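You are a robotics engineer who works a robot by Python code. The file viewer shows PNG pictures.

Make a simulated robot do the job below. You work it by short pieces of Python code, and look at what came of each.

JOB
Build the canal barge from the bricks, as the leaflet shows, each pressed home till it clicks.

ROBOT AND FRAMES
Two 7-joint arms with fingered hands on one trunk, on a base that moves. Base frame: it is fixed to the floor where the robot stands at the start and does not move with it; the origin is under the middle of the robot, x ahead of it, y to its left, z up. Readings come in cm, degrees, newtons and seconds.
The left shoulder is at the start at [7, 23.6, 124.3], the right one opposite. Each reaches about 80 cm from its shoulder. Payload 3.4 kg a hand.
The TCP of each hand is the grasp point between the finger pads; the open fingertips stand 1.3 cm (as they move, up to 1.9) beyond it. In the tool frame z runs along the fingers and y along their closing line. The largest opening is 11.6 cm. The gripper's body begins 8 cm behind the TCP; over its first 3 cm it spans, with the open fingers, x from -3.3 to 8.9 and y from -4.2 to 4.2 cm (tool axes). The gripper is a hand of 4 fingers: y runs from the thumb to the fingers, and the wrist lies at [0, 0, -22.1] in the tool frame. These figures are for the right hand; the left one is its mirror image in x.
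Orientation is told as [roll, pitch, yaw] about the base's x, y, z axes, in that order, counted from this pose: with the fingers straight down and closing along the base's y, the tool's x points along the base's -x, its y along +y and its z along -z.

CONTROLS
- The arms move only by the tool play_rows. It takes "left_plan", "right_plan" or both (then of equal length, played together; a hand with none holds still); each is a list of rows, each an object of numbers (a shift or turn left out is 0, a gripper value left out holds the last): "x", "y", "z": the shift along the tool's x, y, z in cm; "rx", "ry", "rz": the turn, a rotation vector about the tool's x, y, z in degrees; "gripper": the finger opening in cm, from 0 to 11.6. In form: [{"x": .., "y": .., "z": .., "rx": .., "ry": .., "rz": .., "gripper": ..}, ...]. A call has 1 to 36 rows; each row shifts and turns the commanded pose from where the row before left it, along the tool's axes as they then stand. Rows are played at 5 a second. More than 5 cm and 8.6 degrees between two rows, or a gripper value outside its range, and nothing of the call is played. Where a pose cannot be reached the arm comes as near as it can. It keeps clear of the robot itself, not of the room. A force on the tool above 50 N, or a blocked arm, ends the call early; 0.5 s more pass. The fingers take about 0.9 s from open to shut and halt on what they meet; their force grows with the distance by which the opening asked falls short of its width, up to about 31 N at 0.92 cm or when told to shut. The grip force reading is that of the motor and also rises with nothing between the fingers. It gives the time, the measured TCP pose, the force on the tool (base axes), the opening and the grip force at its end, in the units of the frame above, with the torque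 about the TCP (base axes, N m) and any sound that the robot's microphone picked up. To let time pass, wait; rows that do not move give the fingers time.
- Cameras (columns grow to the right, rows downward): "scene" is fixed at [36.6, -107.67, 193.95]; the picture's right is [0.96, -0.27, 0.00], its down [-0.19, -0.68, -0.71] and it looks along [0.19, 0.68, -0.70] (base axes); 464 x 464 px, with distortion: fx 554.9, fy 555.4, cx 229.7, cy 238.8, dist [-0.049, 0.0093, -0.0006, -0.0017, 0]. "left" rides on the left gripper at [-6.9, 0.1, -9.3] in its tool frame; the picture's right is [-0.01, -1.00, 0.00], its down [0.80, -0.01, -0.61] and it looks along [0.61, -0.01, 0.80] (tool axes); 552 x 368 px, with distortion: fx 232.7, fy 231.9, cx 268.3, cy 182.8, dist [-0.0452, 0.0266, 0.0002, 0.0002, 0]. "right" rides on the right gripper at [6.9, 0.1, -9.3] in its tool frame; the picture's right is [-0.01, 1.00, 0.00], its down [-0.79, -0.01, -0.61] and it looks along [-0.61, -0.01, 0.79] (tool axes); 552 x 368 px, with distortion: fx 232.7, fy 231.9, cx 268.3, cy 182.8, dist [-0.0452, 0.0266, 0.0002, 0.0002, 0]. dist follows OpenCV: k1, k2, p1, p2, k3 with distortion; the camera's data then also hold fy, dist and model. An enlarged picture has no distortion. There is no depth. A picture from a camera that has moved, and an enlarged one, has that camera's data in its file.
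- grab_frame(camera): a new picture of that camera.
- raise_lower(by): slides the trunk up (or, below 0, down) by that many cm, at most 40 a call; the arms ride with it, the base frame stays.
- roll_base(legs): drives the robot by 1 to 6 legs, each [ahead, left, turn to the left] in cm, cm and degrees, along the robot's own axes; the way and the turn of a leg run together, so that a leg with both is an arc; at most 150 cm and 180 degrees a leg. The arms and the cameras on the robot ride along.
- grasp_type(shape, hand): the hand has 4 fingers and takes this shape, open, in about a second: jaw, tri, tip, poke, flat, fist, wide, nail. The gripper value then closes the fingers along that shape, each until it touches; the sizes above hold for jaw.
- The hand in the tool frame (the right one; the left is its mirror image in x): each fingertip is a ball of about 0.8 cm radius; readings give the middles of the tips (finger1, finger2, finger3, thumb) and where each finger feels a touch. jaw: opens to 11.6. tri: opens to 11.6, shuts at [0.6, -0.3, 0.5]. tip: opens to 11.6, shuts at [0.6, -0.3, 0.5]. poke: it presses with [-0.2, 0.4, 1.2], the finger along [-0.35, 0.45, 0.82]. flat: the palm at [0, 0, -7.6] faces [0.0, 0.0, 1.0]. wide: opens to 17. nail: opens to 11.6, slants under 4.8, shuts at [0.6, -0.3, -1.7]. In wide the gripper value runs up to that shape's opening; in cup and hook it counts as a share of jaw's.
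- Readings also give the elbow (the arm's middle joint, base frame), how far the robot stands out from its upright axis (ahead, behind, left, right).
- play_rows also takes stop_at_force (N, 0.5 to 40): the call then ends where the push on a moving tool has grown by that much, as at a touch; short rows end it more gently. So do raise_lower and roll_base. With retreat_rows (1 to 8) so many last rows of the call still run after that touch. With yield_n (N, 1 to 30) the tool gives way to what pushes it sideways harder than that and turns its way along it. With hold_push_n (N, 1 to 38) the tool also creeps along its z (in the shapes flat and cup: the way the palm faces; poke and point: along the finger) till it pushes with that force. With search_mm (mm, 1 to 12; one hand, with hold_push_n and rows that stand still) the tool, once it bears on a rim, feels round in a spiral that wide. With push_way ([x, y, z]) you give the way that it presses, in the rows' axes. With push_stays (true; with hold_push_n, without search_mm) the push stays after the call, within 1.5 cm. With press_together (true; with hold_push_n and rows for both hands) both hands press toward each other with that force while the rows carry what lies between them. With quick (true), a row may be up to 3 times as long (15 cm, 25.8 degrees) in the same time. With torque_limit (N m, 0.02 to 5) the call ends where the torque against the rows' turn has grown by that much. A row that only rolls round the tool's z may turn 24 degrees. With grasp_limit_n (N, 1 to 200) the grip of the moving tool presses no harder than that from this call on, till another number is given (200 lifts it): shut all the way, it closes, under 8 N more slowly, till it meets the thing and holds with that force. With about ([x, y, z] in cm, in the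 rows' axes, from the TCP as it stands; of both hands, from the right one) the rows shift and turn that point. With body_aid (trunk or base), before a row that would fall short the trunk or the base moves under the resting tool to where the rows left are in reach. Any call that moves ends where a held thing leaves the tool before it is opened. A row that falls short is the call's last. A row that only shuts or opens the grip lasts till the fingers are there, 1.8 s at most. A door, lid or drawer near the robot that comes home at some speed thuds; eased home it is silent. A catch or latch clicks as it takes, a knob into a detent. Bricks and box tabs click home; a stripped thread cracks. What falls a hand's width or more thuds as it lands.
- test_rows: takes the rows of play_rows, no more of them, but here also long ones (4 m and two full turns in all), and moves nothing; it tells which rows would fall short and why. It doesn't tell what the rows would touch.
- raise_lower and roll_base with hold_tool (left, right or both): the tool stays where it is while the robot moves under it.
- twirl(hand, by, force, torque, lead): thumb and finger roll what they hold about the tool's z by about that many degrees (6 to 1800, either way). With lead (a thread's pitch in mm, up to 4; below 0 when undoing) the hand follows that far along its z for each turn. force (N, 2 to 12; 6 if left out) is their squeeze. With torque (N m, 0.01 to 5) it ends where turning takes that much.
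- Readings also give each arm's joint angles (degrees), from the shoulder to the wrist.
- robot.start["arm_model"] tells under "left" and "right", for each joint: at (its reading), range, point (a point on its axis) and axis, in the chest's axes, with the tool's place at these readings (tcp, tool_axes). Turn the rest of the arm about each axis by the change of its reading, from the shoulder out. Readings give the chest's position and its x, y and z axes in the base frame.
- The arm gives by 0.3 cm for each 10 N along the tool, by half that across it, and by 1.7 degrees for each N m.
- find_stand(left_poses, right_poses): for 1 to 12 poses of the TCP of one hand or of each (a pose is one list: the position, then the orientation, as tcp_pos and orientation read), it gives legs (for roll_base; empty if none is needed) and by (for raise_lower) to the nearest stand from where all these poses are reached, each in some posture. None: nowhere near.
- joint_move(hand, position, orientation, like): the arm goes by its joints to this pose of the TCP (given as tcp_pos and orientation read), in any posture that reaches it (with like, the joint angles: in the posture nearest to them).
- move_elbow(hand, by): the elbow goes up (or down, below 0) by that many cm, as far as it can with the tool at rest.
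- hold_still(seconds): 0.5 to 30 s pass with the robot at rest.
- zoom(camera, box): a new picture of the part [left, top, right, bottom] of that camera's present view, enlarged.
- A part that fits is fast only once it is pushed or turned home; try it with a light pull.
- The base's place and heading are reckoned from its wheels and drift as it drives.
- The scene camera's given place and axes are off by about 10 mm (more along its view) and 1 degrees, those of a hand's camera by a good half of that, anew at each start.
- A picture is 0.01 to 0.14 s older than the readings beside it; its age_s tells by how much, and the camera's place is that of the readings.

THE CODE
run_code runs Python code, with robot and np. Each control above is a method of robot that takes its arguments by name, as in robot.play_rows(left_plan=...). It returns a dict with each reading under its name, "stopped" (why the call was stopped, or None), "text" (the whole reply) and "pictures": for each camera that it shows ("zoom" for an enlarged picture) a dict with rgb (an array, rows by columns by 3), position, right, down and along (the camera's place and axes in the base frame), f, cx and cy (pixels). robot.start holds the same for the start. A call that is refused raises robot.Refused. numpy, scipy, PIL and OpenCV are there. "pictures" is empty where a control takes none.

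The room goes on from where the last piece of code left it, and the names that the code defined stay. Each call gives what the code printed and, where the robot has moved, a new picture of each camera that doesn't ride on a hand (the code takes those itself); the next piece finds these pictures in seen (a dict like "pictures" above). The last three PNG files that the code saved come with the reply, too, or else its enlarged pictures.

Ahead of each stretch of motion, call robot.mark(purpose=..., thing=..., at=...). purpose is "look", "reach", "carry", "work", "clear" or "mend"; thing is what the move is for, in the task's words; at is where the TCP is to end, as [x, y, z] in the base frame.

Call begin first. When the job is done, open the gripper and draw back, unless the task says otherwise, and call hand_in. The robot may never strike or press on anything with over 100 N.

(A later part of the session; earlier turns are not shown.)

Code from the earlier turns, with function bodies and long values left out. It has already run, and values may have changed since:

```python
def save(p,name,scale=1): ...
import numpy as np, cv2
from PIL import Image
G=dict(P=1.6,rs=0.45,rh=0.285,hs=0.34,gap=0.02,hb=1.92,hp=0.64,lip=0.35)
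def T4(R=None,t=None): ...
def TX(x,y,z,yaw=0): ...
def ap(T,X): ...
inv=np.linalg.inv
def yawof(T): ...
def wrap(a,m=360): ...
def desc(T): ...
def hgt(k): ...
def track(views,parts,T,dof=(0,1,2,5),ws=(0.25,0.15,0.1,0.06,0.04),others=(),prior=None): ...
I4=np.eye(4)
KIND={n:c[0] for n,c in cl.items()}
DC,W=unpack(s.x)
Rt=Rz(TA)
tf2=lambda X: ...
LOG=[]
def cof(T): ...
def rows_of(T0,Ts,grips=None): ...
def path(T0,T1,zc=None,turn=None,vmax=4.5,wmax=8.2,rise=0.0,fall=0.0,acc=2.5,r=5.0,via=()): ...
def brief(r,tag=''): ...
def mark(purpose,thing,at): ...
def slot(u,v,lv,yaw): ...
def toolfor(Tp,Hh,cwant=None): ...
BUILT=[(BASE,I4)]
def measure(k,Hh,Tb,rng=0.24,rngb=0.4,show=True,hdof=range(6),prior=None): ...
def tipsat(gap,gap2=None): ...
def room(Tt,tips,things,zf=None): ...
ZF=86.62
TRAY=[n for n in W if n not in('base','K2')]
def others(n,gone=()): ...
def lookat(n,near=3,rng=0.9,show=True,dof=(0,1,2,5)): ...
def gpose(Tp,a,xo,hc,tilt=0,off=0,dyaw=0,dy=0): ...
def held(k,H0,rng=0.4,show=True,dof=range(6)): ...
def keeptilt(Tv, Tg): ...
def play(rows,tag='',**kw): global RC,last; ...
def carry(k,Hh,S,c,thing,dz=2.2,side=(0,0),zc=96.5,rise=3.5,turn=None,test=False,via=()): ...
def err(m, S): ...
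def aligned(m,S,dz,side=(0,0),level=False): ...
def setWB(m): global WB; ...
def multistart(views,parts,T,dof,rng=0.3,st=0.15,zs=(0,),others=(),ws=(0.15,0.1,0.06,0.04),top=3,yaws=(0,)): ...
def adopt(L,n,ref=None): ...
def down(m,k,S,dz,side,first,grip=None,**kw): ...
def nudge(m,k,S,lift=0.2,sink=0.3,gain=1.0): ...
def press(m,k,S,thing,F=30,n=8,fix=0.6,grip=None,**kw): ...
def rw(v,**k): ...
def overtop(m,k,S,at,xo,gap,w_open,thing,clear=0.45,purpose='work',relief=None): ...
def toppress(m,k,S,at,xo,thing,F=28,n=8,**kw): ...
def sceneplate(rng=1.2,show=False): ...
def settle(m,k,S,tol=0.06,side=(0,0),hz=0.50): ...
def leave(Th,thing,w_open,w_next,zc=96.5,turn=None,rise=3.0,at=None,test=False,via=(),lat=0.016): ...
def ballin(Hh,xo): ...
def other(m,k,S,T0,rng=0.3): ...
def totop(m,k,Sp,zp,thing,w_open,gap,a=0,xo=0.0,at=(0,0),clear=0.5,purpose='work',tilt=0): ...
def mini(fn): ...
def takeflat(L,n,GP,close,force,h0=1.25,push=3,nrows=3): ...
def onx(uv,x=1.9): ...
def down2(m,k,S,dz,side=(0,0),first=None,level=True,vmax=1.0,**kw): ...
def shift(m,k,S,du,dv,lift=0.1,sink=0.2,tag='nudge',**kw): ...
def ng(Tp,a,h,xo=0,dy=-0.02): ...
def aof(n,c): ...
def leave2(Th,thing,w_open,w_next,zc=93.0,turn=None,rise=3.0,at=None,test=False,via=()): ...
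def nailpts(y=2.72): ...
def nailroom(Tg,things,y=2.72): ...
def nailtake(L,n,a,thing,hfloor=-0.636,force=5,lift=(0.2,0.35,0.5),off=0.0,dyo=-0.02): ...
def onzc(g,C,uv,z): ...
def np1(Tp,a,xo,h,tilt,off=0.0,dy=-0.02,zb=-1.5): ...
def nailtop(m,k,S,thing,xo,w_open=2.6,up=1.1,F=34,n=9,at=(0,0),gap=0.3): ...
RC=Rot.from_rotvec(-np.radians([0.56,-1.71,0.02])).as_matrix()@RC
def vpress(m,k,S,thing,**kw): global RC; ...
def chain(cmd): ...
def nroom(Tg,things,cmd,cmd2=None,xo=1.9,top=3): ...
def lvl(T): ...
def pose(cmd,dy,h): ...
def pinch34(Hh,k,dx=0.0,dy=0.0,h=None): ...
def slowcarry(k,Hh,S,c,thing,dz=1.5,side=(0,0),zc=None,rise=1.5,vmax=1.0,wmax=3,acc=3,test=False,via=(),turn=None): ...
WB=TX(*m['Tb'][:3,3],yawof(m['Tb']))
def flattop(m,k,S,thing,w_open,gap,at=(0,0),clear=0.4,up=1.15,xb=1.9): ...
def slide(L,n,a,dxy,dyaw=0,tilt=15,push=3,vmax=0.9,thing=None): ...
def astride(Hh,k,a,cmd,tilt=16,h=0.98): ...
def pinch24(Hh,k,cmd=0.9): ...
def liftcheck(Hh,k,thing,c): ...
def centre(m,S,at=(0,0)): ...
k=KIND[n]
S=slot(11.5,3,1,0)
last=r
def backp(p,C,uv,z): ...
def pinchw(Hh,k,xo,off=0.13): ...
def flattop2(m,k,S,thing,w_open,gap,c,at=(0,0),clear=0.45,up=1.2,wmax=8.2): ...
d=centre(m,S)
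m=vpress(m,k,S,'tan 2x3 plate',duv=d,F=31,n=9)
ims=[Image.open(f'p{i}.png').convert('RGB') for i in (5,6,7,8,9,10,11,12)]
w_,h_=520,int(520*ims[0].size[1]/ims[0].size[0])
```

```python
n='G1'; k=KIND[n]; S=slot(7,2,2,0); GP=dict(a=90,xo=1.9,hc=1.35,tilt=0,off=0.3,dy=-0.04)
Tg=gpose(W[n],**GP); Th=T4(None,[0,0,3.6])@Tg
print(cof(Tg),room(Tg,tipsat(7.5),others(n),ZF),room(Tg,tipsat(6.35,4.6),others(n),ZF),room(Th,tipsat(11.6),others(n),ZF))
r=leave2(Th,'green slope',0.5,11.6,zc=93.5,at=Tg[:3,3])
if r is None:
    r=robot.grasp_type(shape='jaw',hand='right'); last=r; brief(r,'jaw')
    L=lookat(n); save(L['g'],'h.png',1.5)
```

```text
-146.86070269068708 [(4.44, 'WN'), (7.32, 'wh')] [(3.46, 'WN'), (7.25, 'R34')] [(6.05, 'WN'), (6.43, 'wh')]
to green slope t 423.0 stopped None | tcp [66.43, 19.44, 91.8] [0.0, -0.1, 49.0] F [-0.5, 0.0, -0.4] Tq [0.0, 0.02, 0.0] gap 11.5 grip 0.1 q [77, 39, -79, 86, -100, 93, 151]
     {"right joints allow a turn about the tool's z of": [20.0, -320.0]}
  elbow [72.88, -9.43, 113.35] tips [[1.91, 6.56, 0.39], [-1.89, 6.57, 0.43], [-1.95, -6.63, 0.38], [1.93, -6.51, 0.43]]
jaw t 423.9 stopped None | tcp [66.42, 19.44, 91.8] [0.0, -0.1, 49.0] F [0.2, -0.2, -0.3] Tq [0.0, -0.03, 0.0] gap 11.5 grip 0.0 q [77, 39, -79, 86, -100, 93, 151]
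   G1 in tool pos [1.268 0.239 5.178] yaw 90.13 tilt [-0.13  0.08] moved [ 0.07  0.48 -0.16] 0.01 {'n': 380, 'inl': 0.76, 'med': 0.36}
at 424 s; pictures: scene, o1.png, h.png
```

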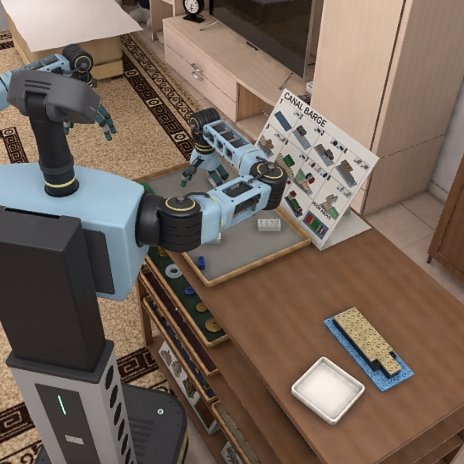

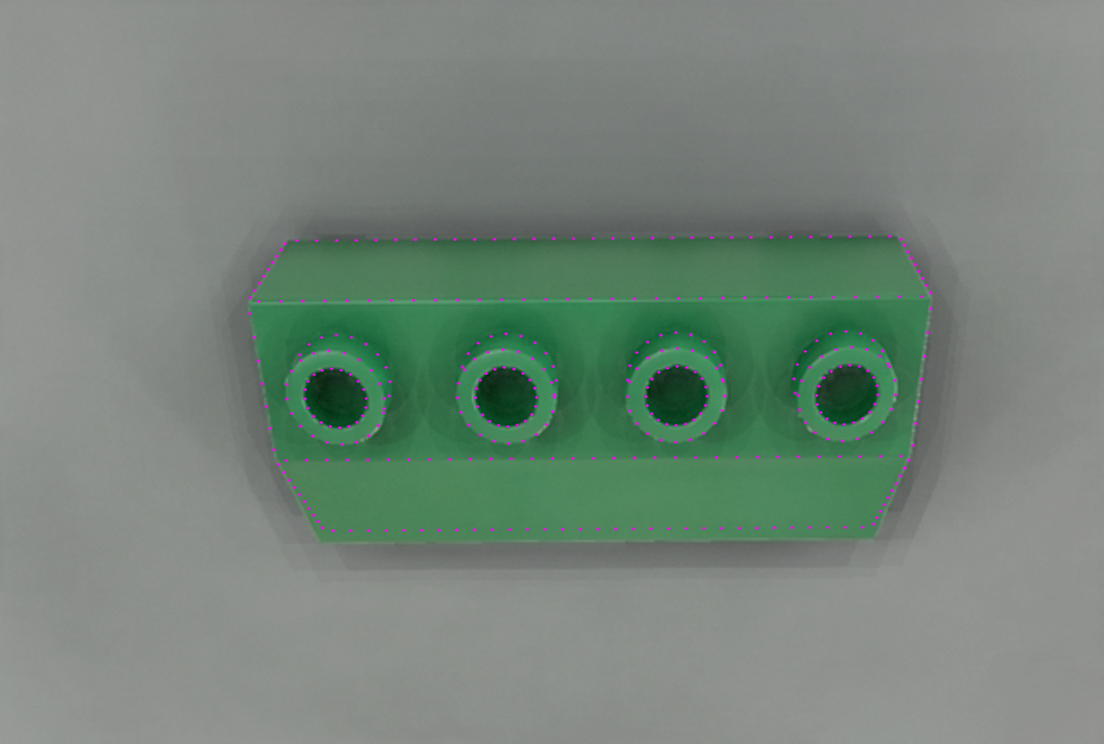

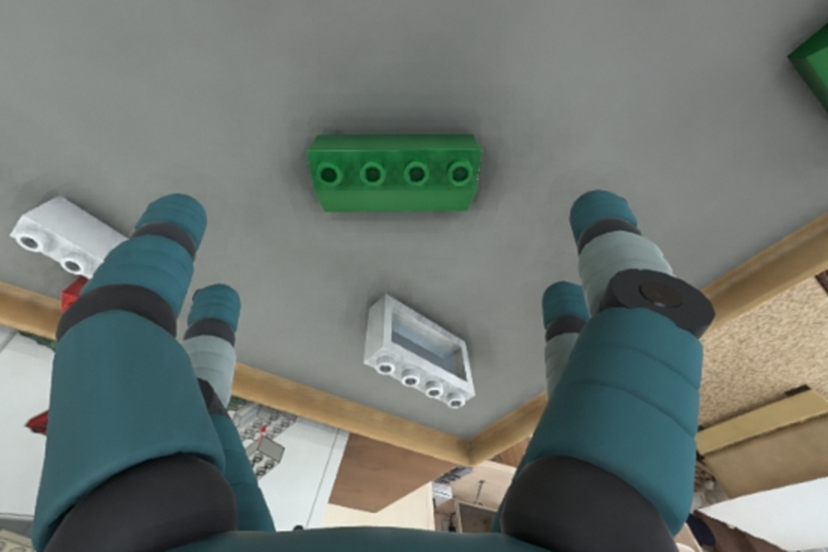

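```python
best=[]
for lip in(0.35,0.42,0.48,0.54,0.6,0.66):
    G['lip']=lip; T_,info,M=track([(L['p'],L['C'])],[(k,I4)],L['T'],dof=(0,1,2,5),ws=(0.06,0.04,0.03)); print(lip,info['inl'],info['med'],(T_[:3,3]-L['T'][:3,3]).round(3)); best.append((info['inl']-info['med'],lip))
G['lip']=max(best)[1]; print(G['lip'])
L=lookat(n)
def take2(L,n,GP,w_open,close,force,extra=0.08,vmax=1.6):
    Tv=T4(RC,L['Tv'][:3,3]); Tg=keeptilt(Tv,gpose(L['T'],**GP)); Tg2=T4(None,[0,0,-extra])@Tg
    mid=np.r_[Tg[:2,3],Tv[2,3]-0.3*(Tv[2,3]-Tg[2,3])]; Ts=path(Tv,Tg2,via=[mid],vmax=vmax,acc=1.5)
    rows=rows_of(Tv,Ts,[w_open]*len(Ts))+[{'gripper':close}]
    play(rows,'take '+n,grasp_limit_n=force)
    Hh=held(KIND[n],inv(Tg)@L['T']); print('  ball',ballin(Hh,GP['xo'])); return Hh
GP['off']=0.35
Hh=take2(L,n,GP,7.6,4.65,9)
```

```text
0.35 0.78 0.34 [-0.001 -0.001  0.001]
0.42 0.78 0.35 [-0.    -0.001  0.   ]
0.48 0.79 0.35 [ 0.    -0.001  0.001]
0.54 0.8 0.36 [-0.    -0.001  0.003]
0.6 0.87 0.34 [ 0.001 -0.     0.   ]
0.66 0.88 0.37 [ 0.004  0.004 -0.018]
0.6
   G1 in tool pos [1.266 0.239 5.181] yaw 90.13 tilt [-0.13  0.08] moved [ 0.07  0.48 -0.16] 0.01 {'n': 380, 'inl': 0.85, 'med': 0.33}
take G1 t 426.3 stopped None | tcp [66.39, 19.71, 88.43] [0.0, -0.2, 48.8] F [-0.9, -0.1, 0.8] Tq [-0.03, 0.0, 0.01] gap 4.91 grip 8.9 q [74, 38, -80, 84, -103, 89, 150]
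     {'right_touch': [[1.88, 3.24, 0.57], None, None, [1.84, -3.26, 0.45]], "right joints allow a turn about the tool's z of": [20.0, -320.0]}
  held pos [1.494 0.043 1.751] yaw 90.10 tilt [0.72 0.27] {'n': 323, 'inl': 0.86, 'med': 0.29} tips [[1.86, 3.69, 0.49], [-1.92, 1.96, 0.23], [-1.99, -1.87, 0.13], [1.86, -3.6, 0.4]]
  ball [-0.    0.33  1.27]
at 426 s; pictures: scene, o1.png, h.png
```

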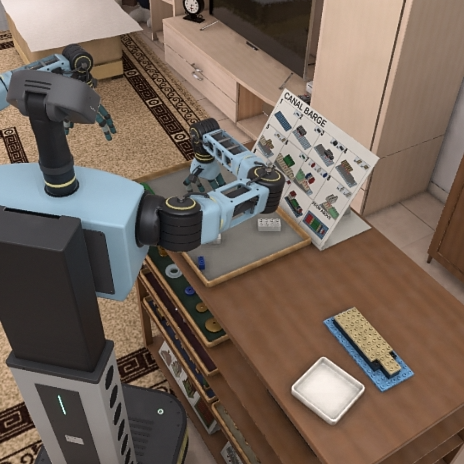

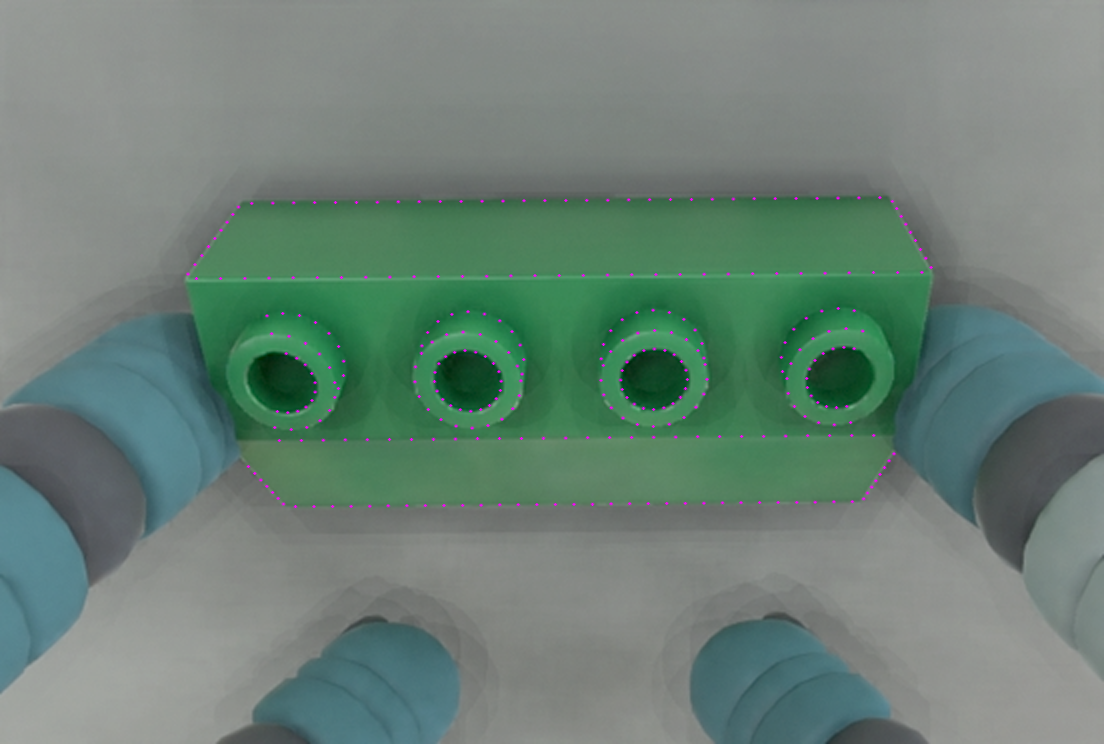

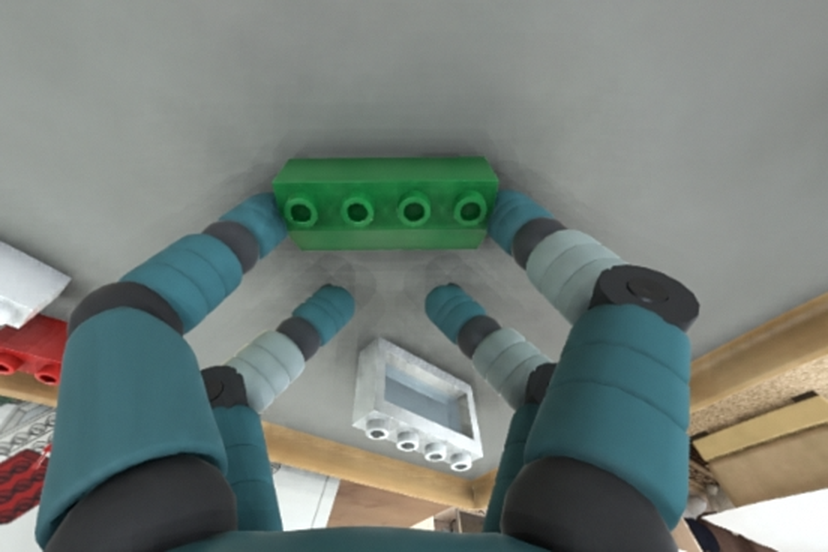

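```python
TRAY.remove(n)
T1=toolfor(WB@S,Hh,-2.5); print('slope check',(inv(WB@S)@T1@Hh)[:2,:2].round(2).tolist())
m=carry(k,Hh,S,-2.5,'green slope',dz=2.0,zc=93.8,rise=2.5,turn=145)
```

```text
slope check [[1.0, -0.0], [0.0, 1.0]]
carry t 432.1 stopped None | tcp [87.32, -43.46, 93.15] [0.6, 0.7, -167.2] F [0.1, 0.1, -0.5] Tq [-0.02, 0.0, 0.04] gap 4.92 grip 8.0 q [79, 143, -94, 100, -84, 78, -84]
     {'right_touch': [[1.85, 3.23, 0.52], None, None, [1.88, -3.12, 0.44]], "right joints allow a turn about the tool's z of": [340.0, -80.0]}
  held pos [1.48  0.071 1.796] yaw 90.23 tilt [0.67 0.27] {'n': 324, 'inl': 0.77, 'med': 0.43} | plate pos [ 89.855 -42.98   86.077] yaw -77.02 tilt [ 0.07 -0.2 ] {'n': 2653, 'inl': 0.91, 'med': 0.39}
  error pos [-0.105  0.473  2.136] yaw -0.35 tilt [-0.49 -0.01]
at 432 s; pictures: scene, o1.png
```

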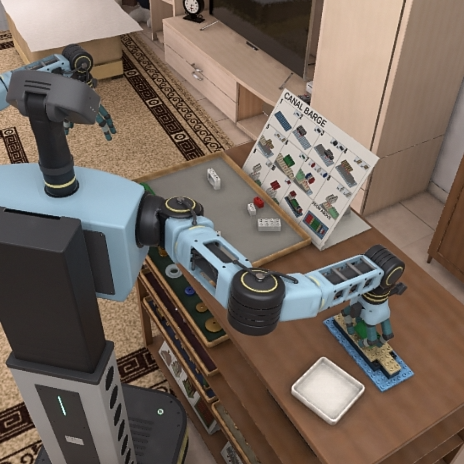

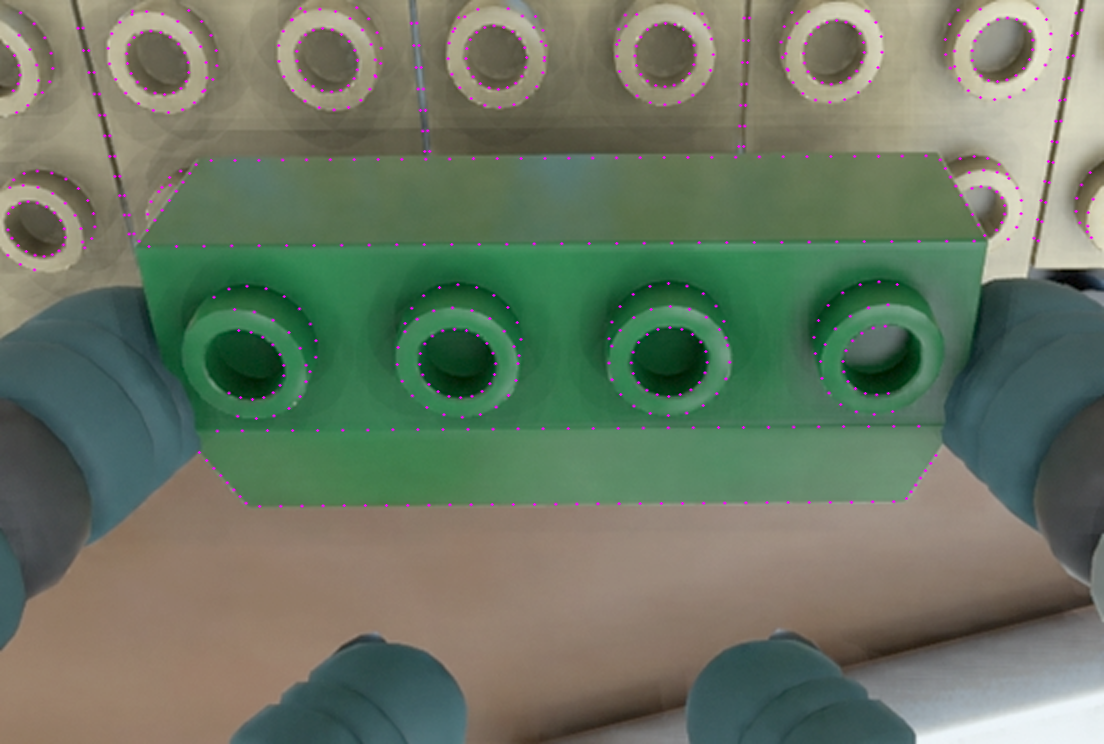

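```python
for i,(tag,rows,kw,r) in enumerate(LOG[:80]):
    print(i,tag,len(rows),{k_:(np.round(v,2).tolist() if k_=='push_way' else v) for k_,v in kw.items()},[q['gripper'] for q in rows if 'gripper' in q][-1:],r['time_s'],r['right_tcp_pos'][2],r['right_contact_force'],r['right_finger_gap'],r['right_grip_force'],r.get('heard'),(r['stopped'] or '')[:70])
```

```text
0 hover K2 18 {} [4.6] 9.0 94.79 [0.7, 0.2, -0.1] 4.65 0.0 None 
1 down 5 {} [] 10.5 88.64 [0.1, 0.4, 0.2] 4.65 0.0 None 
2 close 1 {} [2.15] 11.9 89.34 [2.6, 0.6, 7.9] 1.53 4.3 None 
3 reopen 3 {} [4.8] 12.8 90.02 [0.0, 0.0, 0.4] 4.77 0.0 None 
4 slide back 9 {} [] 15.1 90.86 [-0.7, 0.3, 0.6] 4.78 0.0 None 
5 down 4 {} [4.3] 16.3 88.04 [0.7, 0.0, -0.3] 4.37 0.1 None 
6 close 1 {'grasp_limit_n': 10} [2.0] 17.5 88.36 [-0.2, 0.0, 0.8] 2.47 9.6 None 
7 carry 21 {} [] 22.7 90.7 [0.8, 0.2, 0.2] 2.29 9.6 None 
8 align 4 {} [] 23.8 89.24 [0.2, 0.2, -1.2] 2.29 9.3 None 
9 align 2 {} [] 24.5 89.01 [-0.6, 0.5, 0.3] 2.29 9.4 None 
10 press 2 {'hold_push_n': 15, 'search_mm': 2} [] 41.6 88.79 [-0.2, -0.1, -0.5] 2.26 9.4 None 
11 press 6 {'hold_push_n': 20} [] 43.3 88.74 [-0.8, 0.9, 18.5] 2.31 10.1 None 
12 press 7 {'hold_push_n': 30} [] 44.8 88.39 [-0.4, 1.4, 29.4] 2.39 9.3 click 
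13 to black 2x4 brick 24 {} [7.5] 51.9 91.64 [-0.4, -0.4, -1.0] 7.41 0.1 None 
14 over K3 6 {} [] 53.5 91.13 [-0.8, 0.3, 0.2] 7.41 0.1 None 
15 take K3 5 {'grasp_limit_n': 7} [5.4] 56.3 88.04 [-0.3, 0.8, 1.9] 4.99 1.8 None 
16 close 1 {'grasp_limit_n': 7} [4.6] 57.1 88.02 [0.1, 0.4, 2.4] 4.54 2.5 None 
17 carry 23 {} [] 63.1 91.4 [0.7, -0.1, 0.6] 4.57 3.8 None 
18 lower 4 {'grasp_limit_n': 10} [2.0] 64.4 88.69 [-0.3, 0.6, -0.8] 4.14 9.8 None 
19 press 10 {'hold_push_n': 30} [] 66.7 88.25 [-2.5, 0.4, 29.9] 4.21 10.0 None 
20 regrip 5 {'grasp_limit_n': 22} [0.0] 69.3 88.39 [-0.4, 0.6, 0.4] 5.39 0.0 None 
21 regrip 5 {'grasp_limit_n': 22} [0.0] 71.9 89.03 [-0.1, 0.1, -0.7] 5.57 0.2 None 
22 close 3 {'grasp_limit_n': 22} [0.0] 73.1 89.03 [-0.9, -0.3, -0.1] 4.21 0.1 None 
23 close 3 {'grasp_limit_n': 22} [0.0] 74.0 89.02 [-0.2, 0.3, 0.3] 3.68 21.9 None 
24 press 9 {'hold_push_n': 31} [] 76.0 88.24 [-2.3, 1.2, 28.9] 3.65 22.1 click 
25 to black 2x4 brick 25 {} [7.3] 83.4 91.86 [0.7, 0.0, -0.9] 7.19 0.1 None 
26 take K4 5 {'grasp_limit_n': 10} [4.6] 85.5 88.32 [-0.4, 0.2, 1.6] 4.67 8.9 None 
27 carry 21 {} [] 91.1 91.14 [-0.2, -0.1, -0.2] 4.54 1.2 None 
28 lower 4 {'grasp_limit_n': 14} [1.0] 92.4 89.05 [0.4, 0.3, 0.5] 3.93 14.2 None 
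29 lower 2 {} [] 93.1 88.95 [0.2, 0.7, 2.7] 3.93 14.2 None 
30 nudge 4 {} [] 94.2 88.94 [0.2, -0.1, 0.0] 3.93 14.2 None 
31 press 10 {'hold_push_n': 31, 'grasp_limit_n': 20} [0.0] 97.4 88.29 [-1.3, 5.5, 28.9] 4.01 19.7 None 
32 press 6 {'hold_push_n': 38} [] 98.8 88.24 [0.9, 5.6, 36.8] 4.01 20.3 None 
33 over top 7 {} [1.6] 101.8 90.78 [-0.4, -0.3, 0.4] 2.09 8.5 None 
34 top press 10 {'hold_push_n': 28} [] 104.4 90.13 [-2.2, -0.7, 27.4] 1.45 0.0 None 
35 top press 5 {'hold_push_n': 36} [] 106.0 89.92 [-6.2, -0.1, 33.5] 1.55 0.0 click 
36 to black 2x4 brick 23 {} [0.1] 111.9 91.74 [0.0, -0.9, 0.0] 0.0 19.9 None 
37 slide K1 10 {} [4.3] 114.8 91.03 [-1.4, 0.9, 0.3] 4.22 0.1 None 
38 take K1 5 {'grasp_limit_n': 10} [2.0] 117.3 88.4 [-1.2, -0.5, 16.1] 2.38 9.6 None 
39 carry 22 {} [] 123.0 93.0 [0.7, -0.8, -0.3] 2.28 9.2 None 
40 drive 0 {} [] 125.0 93.01 [-1.2, -0.6, 0.6] 2.28 9.8 None 
41 lower 5 {} [] 126.5 89.14 [0.6, 0.3, -0.2] 2.28 9.5 None 
42 line up 2 {} [] 127.4 89.12 [-0.3, 0.5, 0.4] 2.28 9.8 None 
43 nudge 4 {} [] 128.4 89.26 [0.1, 0.8, 0.9] 2.28 9.6 None 
44 press 9 {'hold_push_n': 34} [] 130.7 88.36 [-1.9, 2.3, 30.7] 2.43 9.9 click 
45 to black 2x4 brick 24 {} [4.2] 137.5 91.63 [0.0, -0.1, 0.5] 4.29 0.1 None 
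46 take K5 5 {'grasp_limit_n': 3} [2.2] 140.3 88.74 [-0.8, -0.5, 16.4] 2.74 3.3 None 
47 carry 22 {} [] 145.2 91.21 [-0.2, 0.7, -1.3] 2.54 3.0 None 
48 lower 3 {} [] 146.1 90.41 [0.5, -1.2, -0.5] 2.54 2.9 None 
49 let down 3 {} [3.6] 147.5 90.29 [-0.3, -0.3, 0.4] 3.51 0.0 None 
50 slide in 7 {} [0.3] 150.8 90.59 [0.3, -1.8, 7.8] 0.34 0.3 None 
51 slide in 3 {} [] 151.7 90.73 [-0.6, -1.8, 6.0] 0.36 0.0 None 
52 to black 2x2 brick 31 {} [3.95] 159.0 91.53 [0.0, 0.1, -0.3] 4.05 0.0 None 
53 take K6 5 {'grasp_limit_n': 8} [1.6] 165.2 88.5 [0.8, 0.1, -0.4] 2.46 8.2 None 
54 regrip 4 {'grasp_limit_n': 8} [1.6] 172.6 88.79 [-0.6, 0.5, -0.4] 2.1 8.3 None 
55 carry 31 {} [] 179.8 92.31 [0.7, -1.2, -0.3] 2.1 8.3 None 
56 lower 4 {} [] 181.0 89.67 [0.2, 0.7, 0.3] 2.1 8.5 None 
57 lower 2 {} [] 181.8 89.51 [0.0, -1.4, -0.2] 2.1 7.9 None 
58 press 8 {'hold_push_n': 22, 'grasp_limit_n': 16, 'push_way': [-0.17, -0.0, 0.99]} [0.0] 188.3 89.48 [0.2, -0.8, -0.7] 1.9 16.1 None 
59 press 8 {'hold_push_n': 22, 'push_way': [-0.17, -0.0, 0.99]} [] 191.6 88.61 [1.1, -0.2, 20.9] 1.96 16.0 click 
60 over top 10 {} [0.3] 196.4 91.0 [0.0, 0.1, 0.2] 0.49 0.2 None 
61 top press 9 {'hold_push_n': 36} [] 198.6 90.24 [0.3, 3.4, 37.3] 0.26 0.1 click 
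62 to tan 3x4 plate 17 {} [7.2] 203.1 91.01 [0.2, -0.4, -1.0] 7.2 0.1 None 
63 down to T34 3 {} [] 204.1 88.38 [-0.8, -0.2, -0.2] 7.2 0.1 None 
64 pinch T34 4 {'hold_push_n': 3, 'grasp_limit_n': 5} [5.0] 206.2 88.09 [-0.1, 0.3, 3.8] 5.23 5.2 None 
65 lift 3 {} [] 207.4 89.29 [0.1, 0.5, 0.6] 4.88 0.1 None stopped in row 3 (right hand): the held thing left the tool; the comma
66 down 4 {} [7.2] 209.0 88.02 [0.2, -0.9, -0.6] 7.14 0.1 None 
67 to floor 5 {'hold_push_n': 4} [] 210.2 87.84 [-0.6, -0.4, 5.0] 7.14 0.1 None 
68 pinch 1 {'hold_push_n': 3, 'grasp_limit_n': 5} [5.2] 211.0 87.84 [-0.5, 0.5, 5.3] 6.05 5.2 None 
69 lift 3 {} [] 212.4 89.36 [-0.5, -0.1, -0.1] 5.15 0.1 None stopped in row 3 (right hand): the held thing left the tool; the comma
70 down 5 {} [6.9] 214.4 87.74 [-0.1, 0.0, 0.5] 6.73 0.1 None 
71 to floor 5 {'hold_push_n': 10} [] 215.7 87.85 [0.6, -0.7, 11.5] 6.95 0.1 None 
72 pinch 2 {'hold_push_n': 2, 'grasp_limit_n': 9} [4.6] 216.7 87.97 [-0.5, -0.6, 7.4] 5.67 5.1 None 
73 up 4 {} [6.9] 217.9 91.14 [0.0, 0.2, -0.5] 6.82 0.0 None 
74 narrow 2 {} [7.3] 220.4 91.13 [0.0, -1.1, 1.8] 7.44 0.3 None 
75 narrow 1 {} [5.7] 221.8 91.13 [0.6, -0.6, 0.0] 5.85 0.0 None 
76 narrow 1 {} [4.7] 222.8 91.13 [0.0, 0.0, -1.1] 3.28 0.0 None 
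77 down 6 {} [6.9] 226.6 87.99 [-0.1, -0.1, -0.3] 6.94 0.1 None 
78 to floor 4 {'hold_push_n': 2} [] 227.8 87.9 [0.2, -0.2, -0.1] 6.94 0.1 None 
79 light pinch 5 {'grasp_limit_n': 2} [5.6] 229.1 87.88 [0.3, 0.0, 3.4] 6.15 2.2 None
at 432 s; pictures: none, as the robot has not moved
```

```python
def down3(m,k,S,dz,side=(0,0),first=None,grip=None,level=True,vmax=1.0,**kw):
    Tv=m['Tv']; T1=aligned(m,S,dz,side,level); via=[aligned(m,S,first[0],first[1],level)[:3,3]] if first else []
    Ts=path(Tv,T1,vmax=vmax,acc=1.5,via=via)
    r=play(rows_of(Tv,Ts,None if grip is None else [grip]+[None]*(len(Ts)-1)),'lower',**kw)
    m=measure(k,m['Hh'],m['Tb']); print('  error',desc(err(m,S)),'tips',r['right_fingertips']); return m
m=down3(m,k,S,0.7,first=(1.4,(0,0)),grip=0.0,grasp_limit_n=18); print(ballin(m['Hh'],1.9))
```

```text
lower t 433.3 stopped None | tcp [86.83, -43.71, 91.6] [0.1, 0.9, -166.7] F [-0.3, 0.5, 0.2] Tq [0.01, 0.0, -0.01] gap 4.47 grip 18.2 q [80, 144, -96, 100, -85, 75, -85]
     {'right_touch': [[1.96, 3.25, 0.51], None, None, [1.83, -3.13, 0.39]], "right joints allow a turn about the tool's z of": [340.0, -80.0]}
  held pos [1.498 0.102 1.742] yaw 90.40 tilt [0.63 0.86] {'n': 319, 'inl': 0.77, 'med': 0.45} | plate pos [ 90.076 -42.934  85.983] yaw -77.06 tilt [ 0.07 -0.12] {'n': 2312, 'inl': 0.89, 'med': 0.39}
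  error pos [ 0.01  -0.044  0.649] yaw 0.01 tilt [ 0.61 -0.2 ] tips [[1.86, 3.69, 0.49], [-1.91, 0.58, -0.2], [-1.88, -0.75, -0.13], [1.92, -3.52, 0.4]]
[-0.04  0.35  1.26]
at 433 s; pictures: scene, o1.png
```

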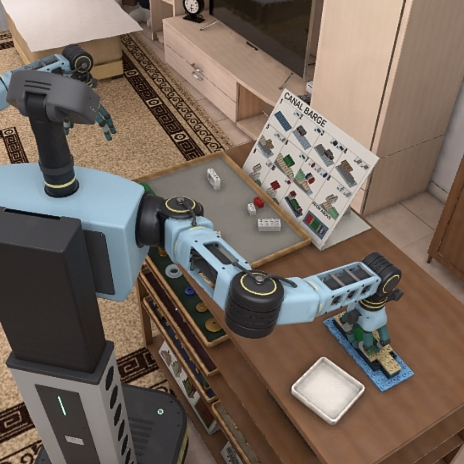

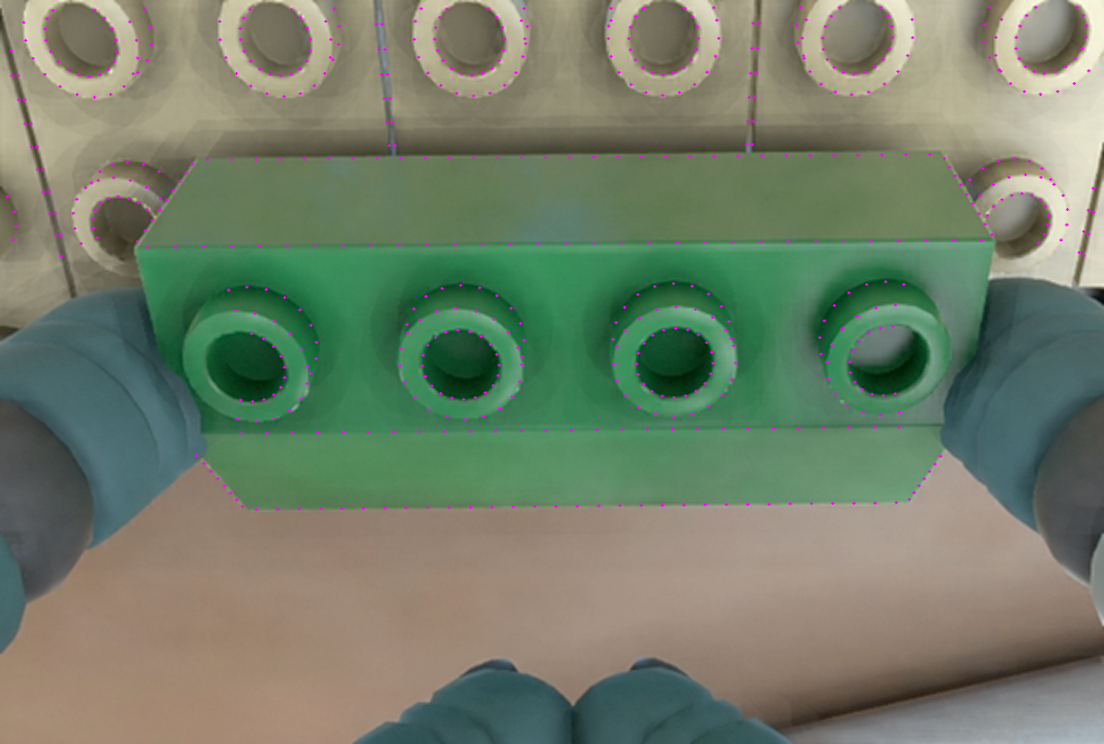

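```python
m=shift(m,k,S,-0.01,0.035,lift=0,sink=0.3,tag='set in')
E=err(m,S)
if max(abs(E[0,3]),abs(E[1,3]))<0.06 and E[2,3]<0.45:
    m=press(m,k,S,'green slope',F=35,n=9,fix=False); print(m['click'],ballin(m['Hh'],1.9))
```

```text
set in t 434.3 stopped None | tcp [86.88, -43.53, 91.48] [0.1, 0.9, -166.7] F [0.6, -0.4, -0.6] Tq [0.05, 0.07, 0.01] gap 4.47 grip 18.2 q [80, 144, -97, 100, -85, 75, -85]
     {'right_touch': [[1.87, 3.3, 0.54], None, None, [1.92, -3.08, 0.31]], "right joints allow a turn about the tool's z of": [340.0, -80.0]}
  held pos [1.503 0.105 1.741] yaw 90.39 tilt [0.59 0.82] {'n': 321, 'inl': 0.79, 'med': 0.46} | plate pos [ 90.038 -43.017  85.958] yaw -77.06 tilt [ 0.14 -0.11] {'n': 2419, 'inl': 0.89, 'med': 0.39}
  error pos [-0.065 -0.02   0.556] yaw 0.00 tilt [ 0.55 -0.29]
at 434 s; pictures: scene, o1.png
```

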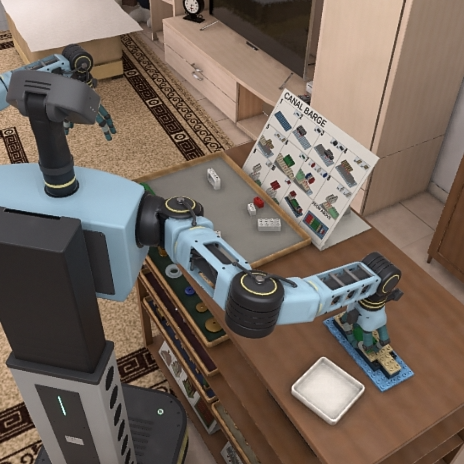

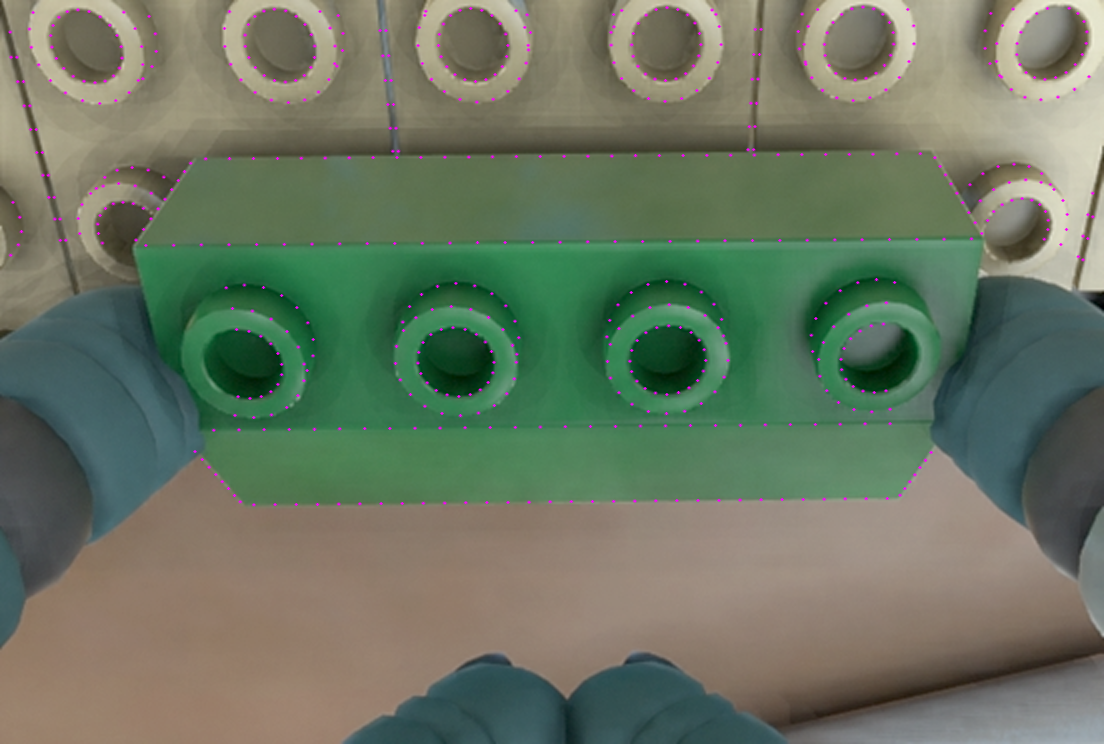

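```python
m=shift(m,k,S,0.06,0.015,lift=0,sink=0.2,tag='set in')
E=err(m,S)
if max(abs(E[0,3]),abs(E[1,3]))<0.05 and E[2,3]<0.47:
    m=press(m,k,S,'green slope',F=35,n=9,fix=False); print(m['click'],ballin(m['Hh'],1.9))
```

```text
set in t 435.5 stopped None | tcp [86.88, -43.64, 91.35] [-0.1, 0.8, -166.7] F [-0.7, 1.3, 4.2] Tq [0.0, -0.05, -0.03] gap 4.47 grip 17.4 q [80, 144, -97, 99, -84, 75, -85]
     {'right_touch': [[1.91, 3.25, 0.58], None, None, [1.9, -3.15, 0.45]], "right joints allow a turn about the tool's z of": [340.0, -80.0]}
  held pos [1.492 0.094 1.714] yaw 90.59 tilt [1.18 0.78] {'n': 322, 'inl': 0.77, 'med': 0.48} | plate pos [ 89.905 -42.953  86.   ] yaw -77.06 tilt [ 0.27 -0.22] {'n': 2470, 'inl': 0.9, 'med': 0.38}
  error pos [-0.008  0.001  0.392] yaw -0.19 tilt [0.59 0.24]
press t 437.7 stopped None | tcp [86.96, -43.6, 90.76] [-0.1, 2.1, -166.8] F [-1.9, 0.6, 34.2] Tq [0.15, -0.6, -0.02] gap 4.44 grip 18.1 q [80, 143, -99, 99, -85, 73, -86]
     {'right_mean force': [-0.32, 0.29, 25.92], 'right_touch': [[1.86, 3.42, 0.51], None, None, [1.84, -3.35, 0.54]], "right joints allow a turn about the tool's z of": [260.0, -80.0], 'heard': 'click'}
  held pos [1.47  0.159 1.537] yaw 90.45 tilt [2.59 0.38] {'n': 317, 'inl': 0.78, 'med': 0.52} | plate pos [ 89.919 -42.957  86.06 ] yaw -77.04 tilt [ 0.03 -0.06] {'n': 2309, 'inl': 0.88, 'med': 0.4}
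  error pos [-0.007  0.     0.055] yaw -0.12 tilt [0.31 0.54] tips [[1.92, 3.78, 0.45], [-1.91, 0.58, -0.2], [-1.88, -0.75, -0.13], [1.96, -3.49, 0.38]]
True [-0.02  0.4   1.1 ]
at 438 s; pictures: scene, o1.png
```

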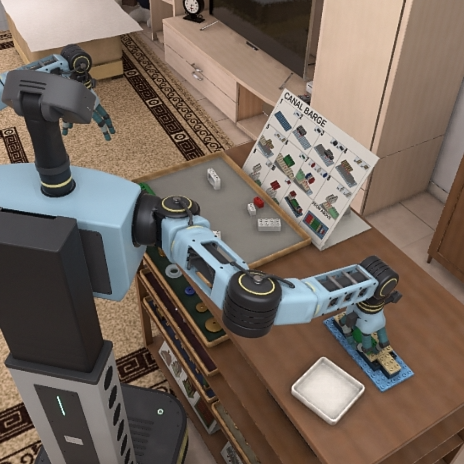

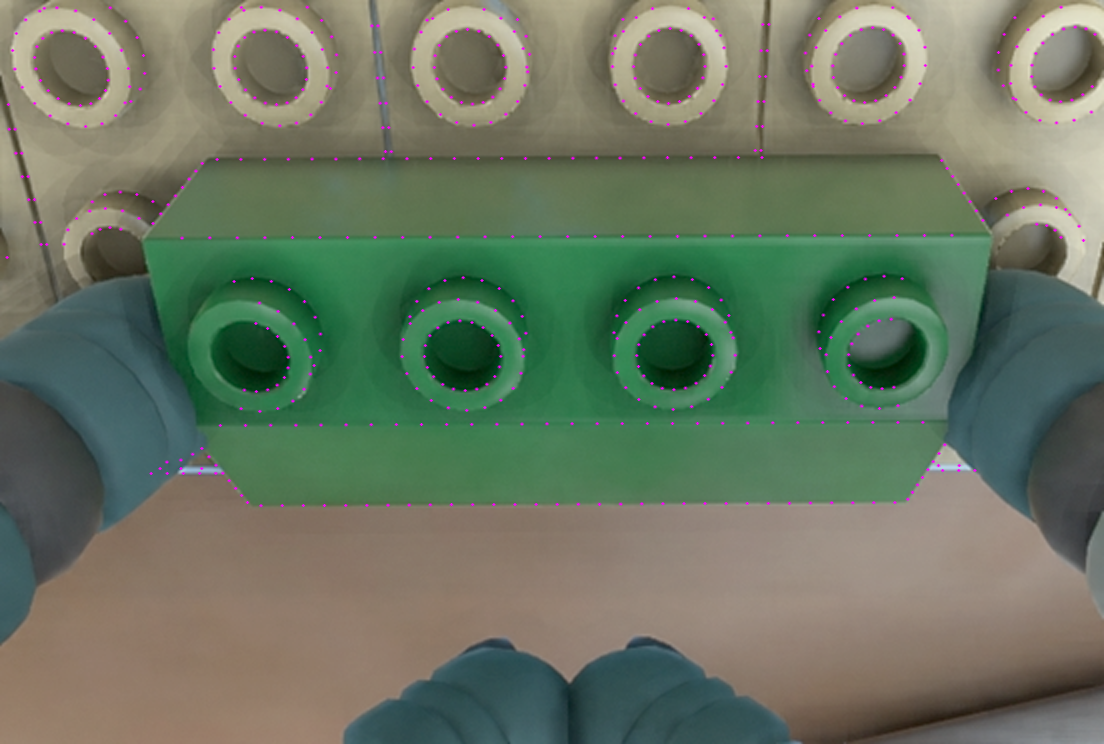

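```python
BUILT.append((k,S)); setWB(m)
n='G2'; k=KIND[n]; S=slot(7,4,2,180); GP=dict(a=-90,xo=-1.9,hc=1.48,tilt=0,off=-0.35,dy=-0.04)
Tg=gpose(W[n],**GP); Th=T4(None,[0,0,3.0])@Tg
print(cof(Tg),room(Tg,tipsat(7.4),others(n),ZF),room(Tg,tipsat(2.0,6.35),others(n),ZF))
r=leave(Th,'green slope',7.4,7.4,zc=94.5,rise=2.2,at=Tg[:3,3])
if r is None: L=lookat(n); save(L['g'],'h.png',1.5)
```

```text
-0.7681151992255764 [(0.64, 'rim'), (12.45, 'R34')] [(1.06, 'rim'), (12.66, 'R34')]
24 right hand would fall short: row 7 (row 7: joint 2 at its end (1 is at the shoulder); short by 3.3 cm and 0.0 degrees; another posture of the arm reaches the last pose; with body_aid the robot looks for a place from which the rows are in reach)
right fingertips at the last pose, as now bent (base frame): [[53.8, 24.1, 91.0], [49.3, 26.2, 91.6], [48.9, 27.5, 91.6], [51.9, 31.2, 91.0]]
at 438 s; pictures: scene
```

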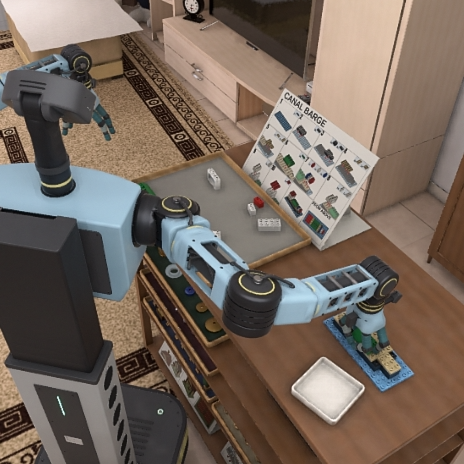

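```python
def tb(X,Y): return (Rt@np.array([X,Y,0.]))[:2]
for v in([tb(74,-20)],[tb(77,-25)],[tb(78,-35),tb(70,-8)]):
    print(v); rows=leave(Th,'green slope',7.4,7.4,zc=94.5,rise=2.2,at=Tg[:3,3],via=v,test=True)
```

```text
[array([76.65342106,  0.50303077])]
25 every row is in reach
right fingertips at the last pose, as now bent (base frame): [[53.8, 24.1, 91.0], [49.4, 26.3, 91.6], [49.0, 27.5, 91.6], [52.0, 31.2, 91.0]]
[array([80.8805043 , -3.51340637])]
25 every row is in reach
right fingertips at the last pose, as now bent (base frame): [[53.8, 24.2, 91.0], [49.3, 26.3, 91.6], [49.0, 27.5, 91.6], [52.0, 31.2, 91.0]]
[array([ 84.51651851, -12.88247253]), array([69.59203873, 10.9976427 ])]
25 every row is in reach
right fingertips at the last pose, as now bent (base frame): [[53.8, 24.1, 91.0], [49.3, 26.3, 91.6], [49.0, 27.5, 91.6], [52.0, 31.2, 91.0]]
at 438 s; pictures: scene
```

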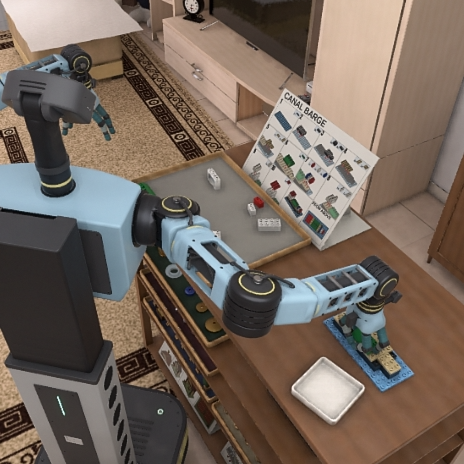

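```python
r=leave(Th,'green slope',7.4,7.4,zc=94.5,rise=2.2,at=Tg[:3,3],via=[tb(74,-20)])
if r is None: L=lookat(n); save(L['g'],'h.png',1.5)
```

```text
to green slope t 444.8 stopped None | tcp [50.98, 27.46, 91.51] [0.0, 0.1, -165.4] F [-0.2, 0.1, 0.7] Tq [0.01, 0.04, 0.0] gap 7.33 grip 0.0 q [80, 10, -82, 68, -102, 92, 16]
     {"right joints allow a turn about the tool's z of": [160.0, -180.0]}
   G2 in tool pos [-1.442 -0.088  4.968] yaw -90.17 tilt [-0.06  0.06] moved [-0.24  0.09 -0.13] -0.09 {'n': 367, 'inl': 0.79, 'med': 0.34}
at 445 s; pictures: scene, o1.png, h.png
```

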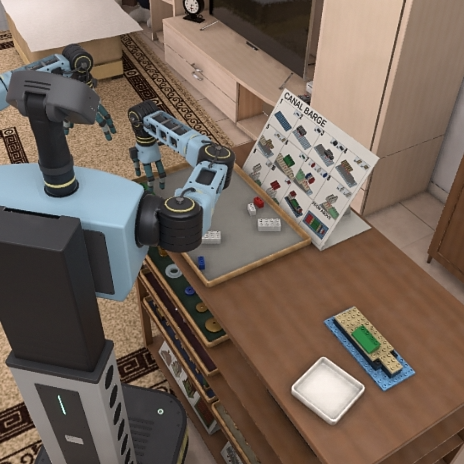

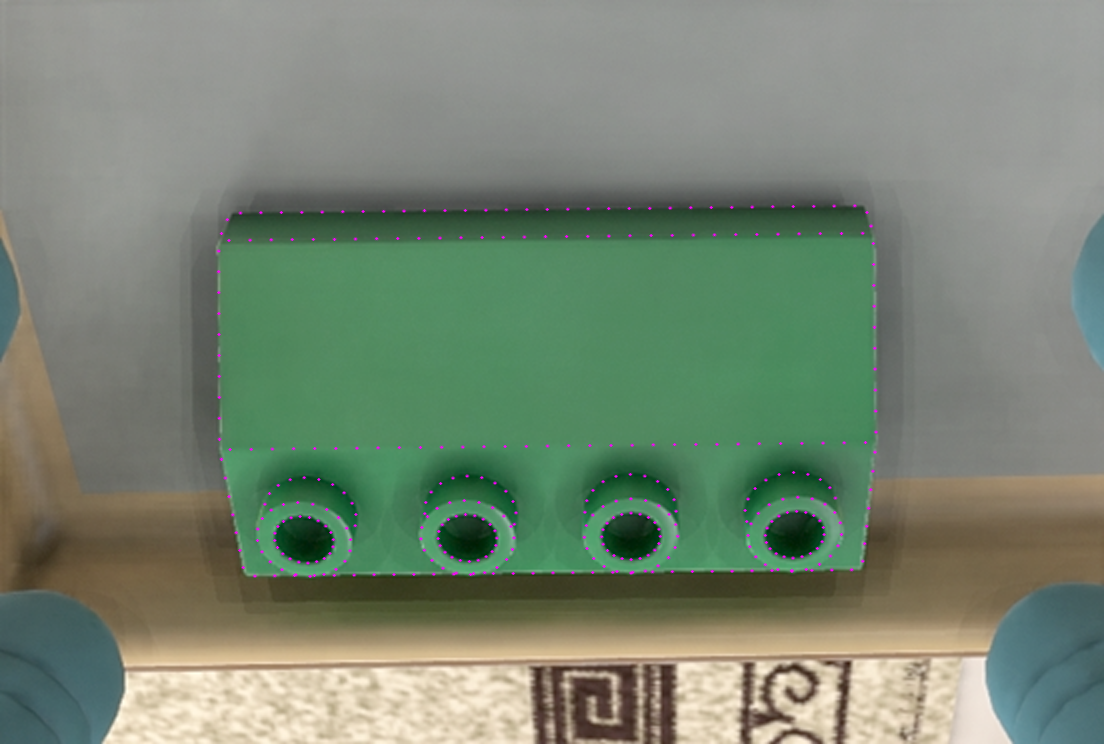

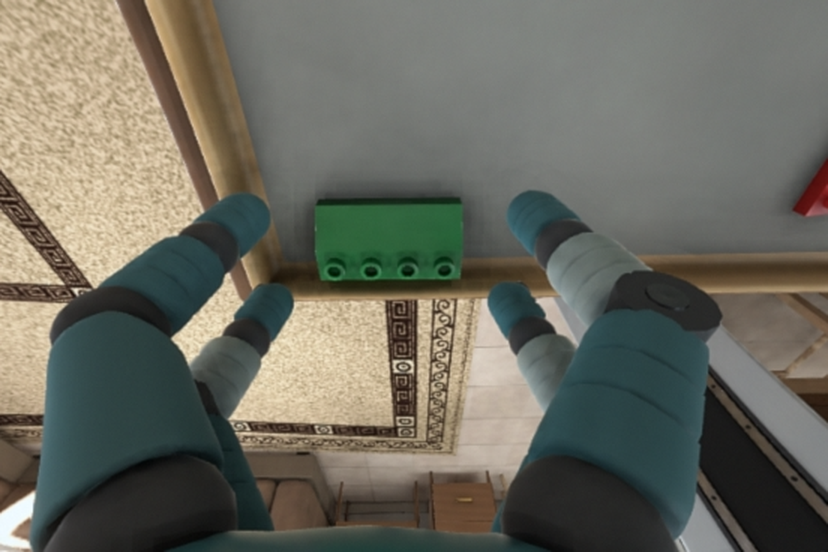

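```python
p=L['p']; sc=p['rgb'].shape[1]/1104
for uv in[(82,490),(40,345),(200,490),(900,479),(1090,475)]:
    X=backp(p,L['C'],np.array(uv)*sc,L['T'][2,3]); print(tf2(X),ap(inv(L['T']),X).round(2))
Tg=gpose(L['T'],**GP); print(ap(inv(L['T'])@Tg,last['right_fingertips']).round(2))
```

```text
[[53.15 18.37 86.5 ]] [5.4  1.82 0.  ]
[[55.04 18.37 86.5 ]] [ 5.43 -0.07  0.  ]
[[53.11 17.03 86.5 ]] [4.06 1.84 0.  ]
[[53.04  9.08 86.5 ]] [-3.89  1.79  0.  ]
[[53.03  6.94 86.5 ]] [-6.03  1.77  0.  ]
[[-4.53 -3.43  1.56]
 [-4.52  0.32  1.5 ]
 [ 4.55  0.35  1.51]
 [ 4.57 -3.42  1.48]]
at 445 s; pictures: none, as the robot has not moved
```

```python
GP['dy']=0.05
Hh=take2(L,n,GP,7.0,4.65,9,vmax=1.3)
```

```text
take G2 t 447.7 stopped None | tcp [51.07, 27.39, 88.17] [0.0, 0.1, -165.5] F [-0.2, -0.9, 0.2] Tq [-0.04, 0.0, -0.01] gap 4.99 grip 0.0 q [77, 9, -84, 66, -104, 89, 15]
     {'right_touch': [None, [-1.92, 3.11, 0.48], [-1.94, -3.26, 0.5], None], "right joints allow a turn about the tool's z of": [160.0, -180.0]}
  held pos [-1.569  0.038  1.608] yaw -90.14 tilt [0.43 0.14] {'n': 333, 'inl': 0.79, 'med': 0.29} tips [[1.89, 3.12, 0.5], [-1.92, 3.7, 0.59], [-1.9, -3.86, 0.49], [1.9, -3.1, 0.5]]
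  ball [0.12 0.37 1.03]
at 448 s; pictures: scene, o1.png, h.png
```

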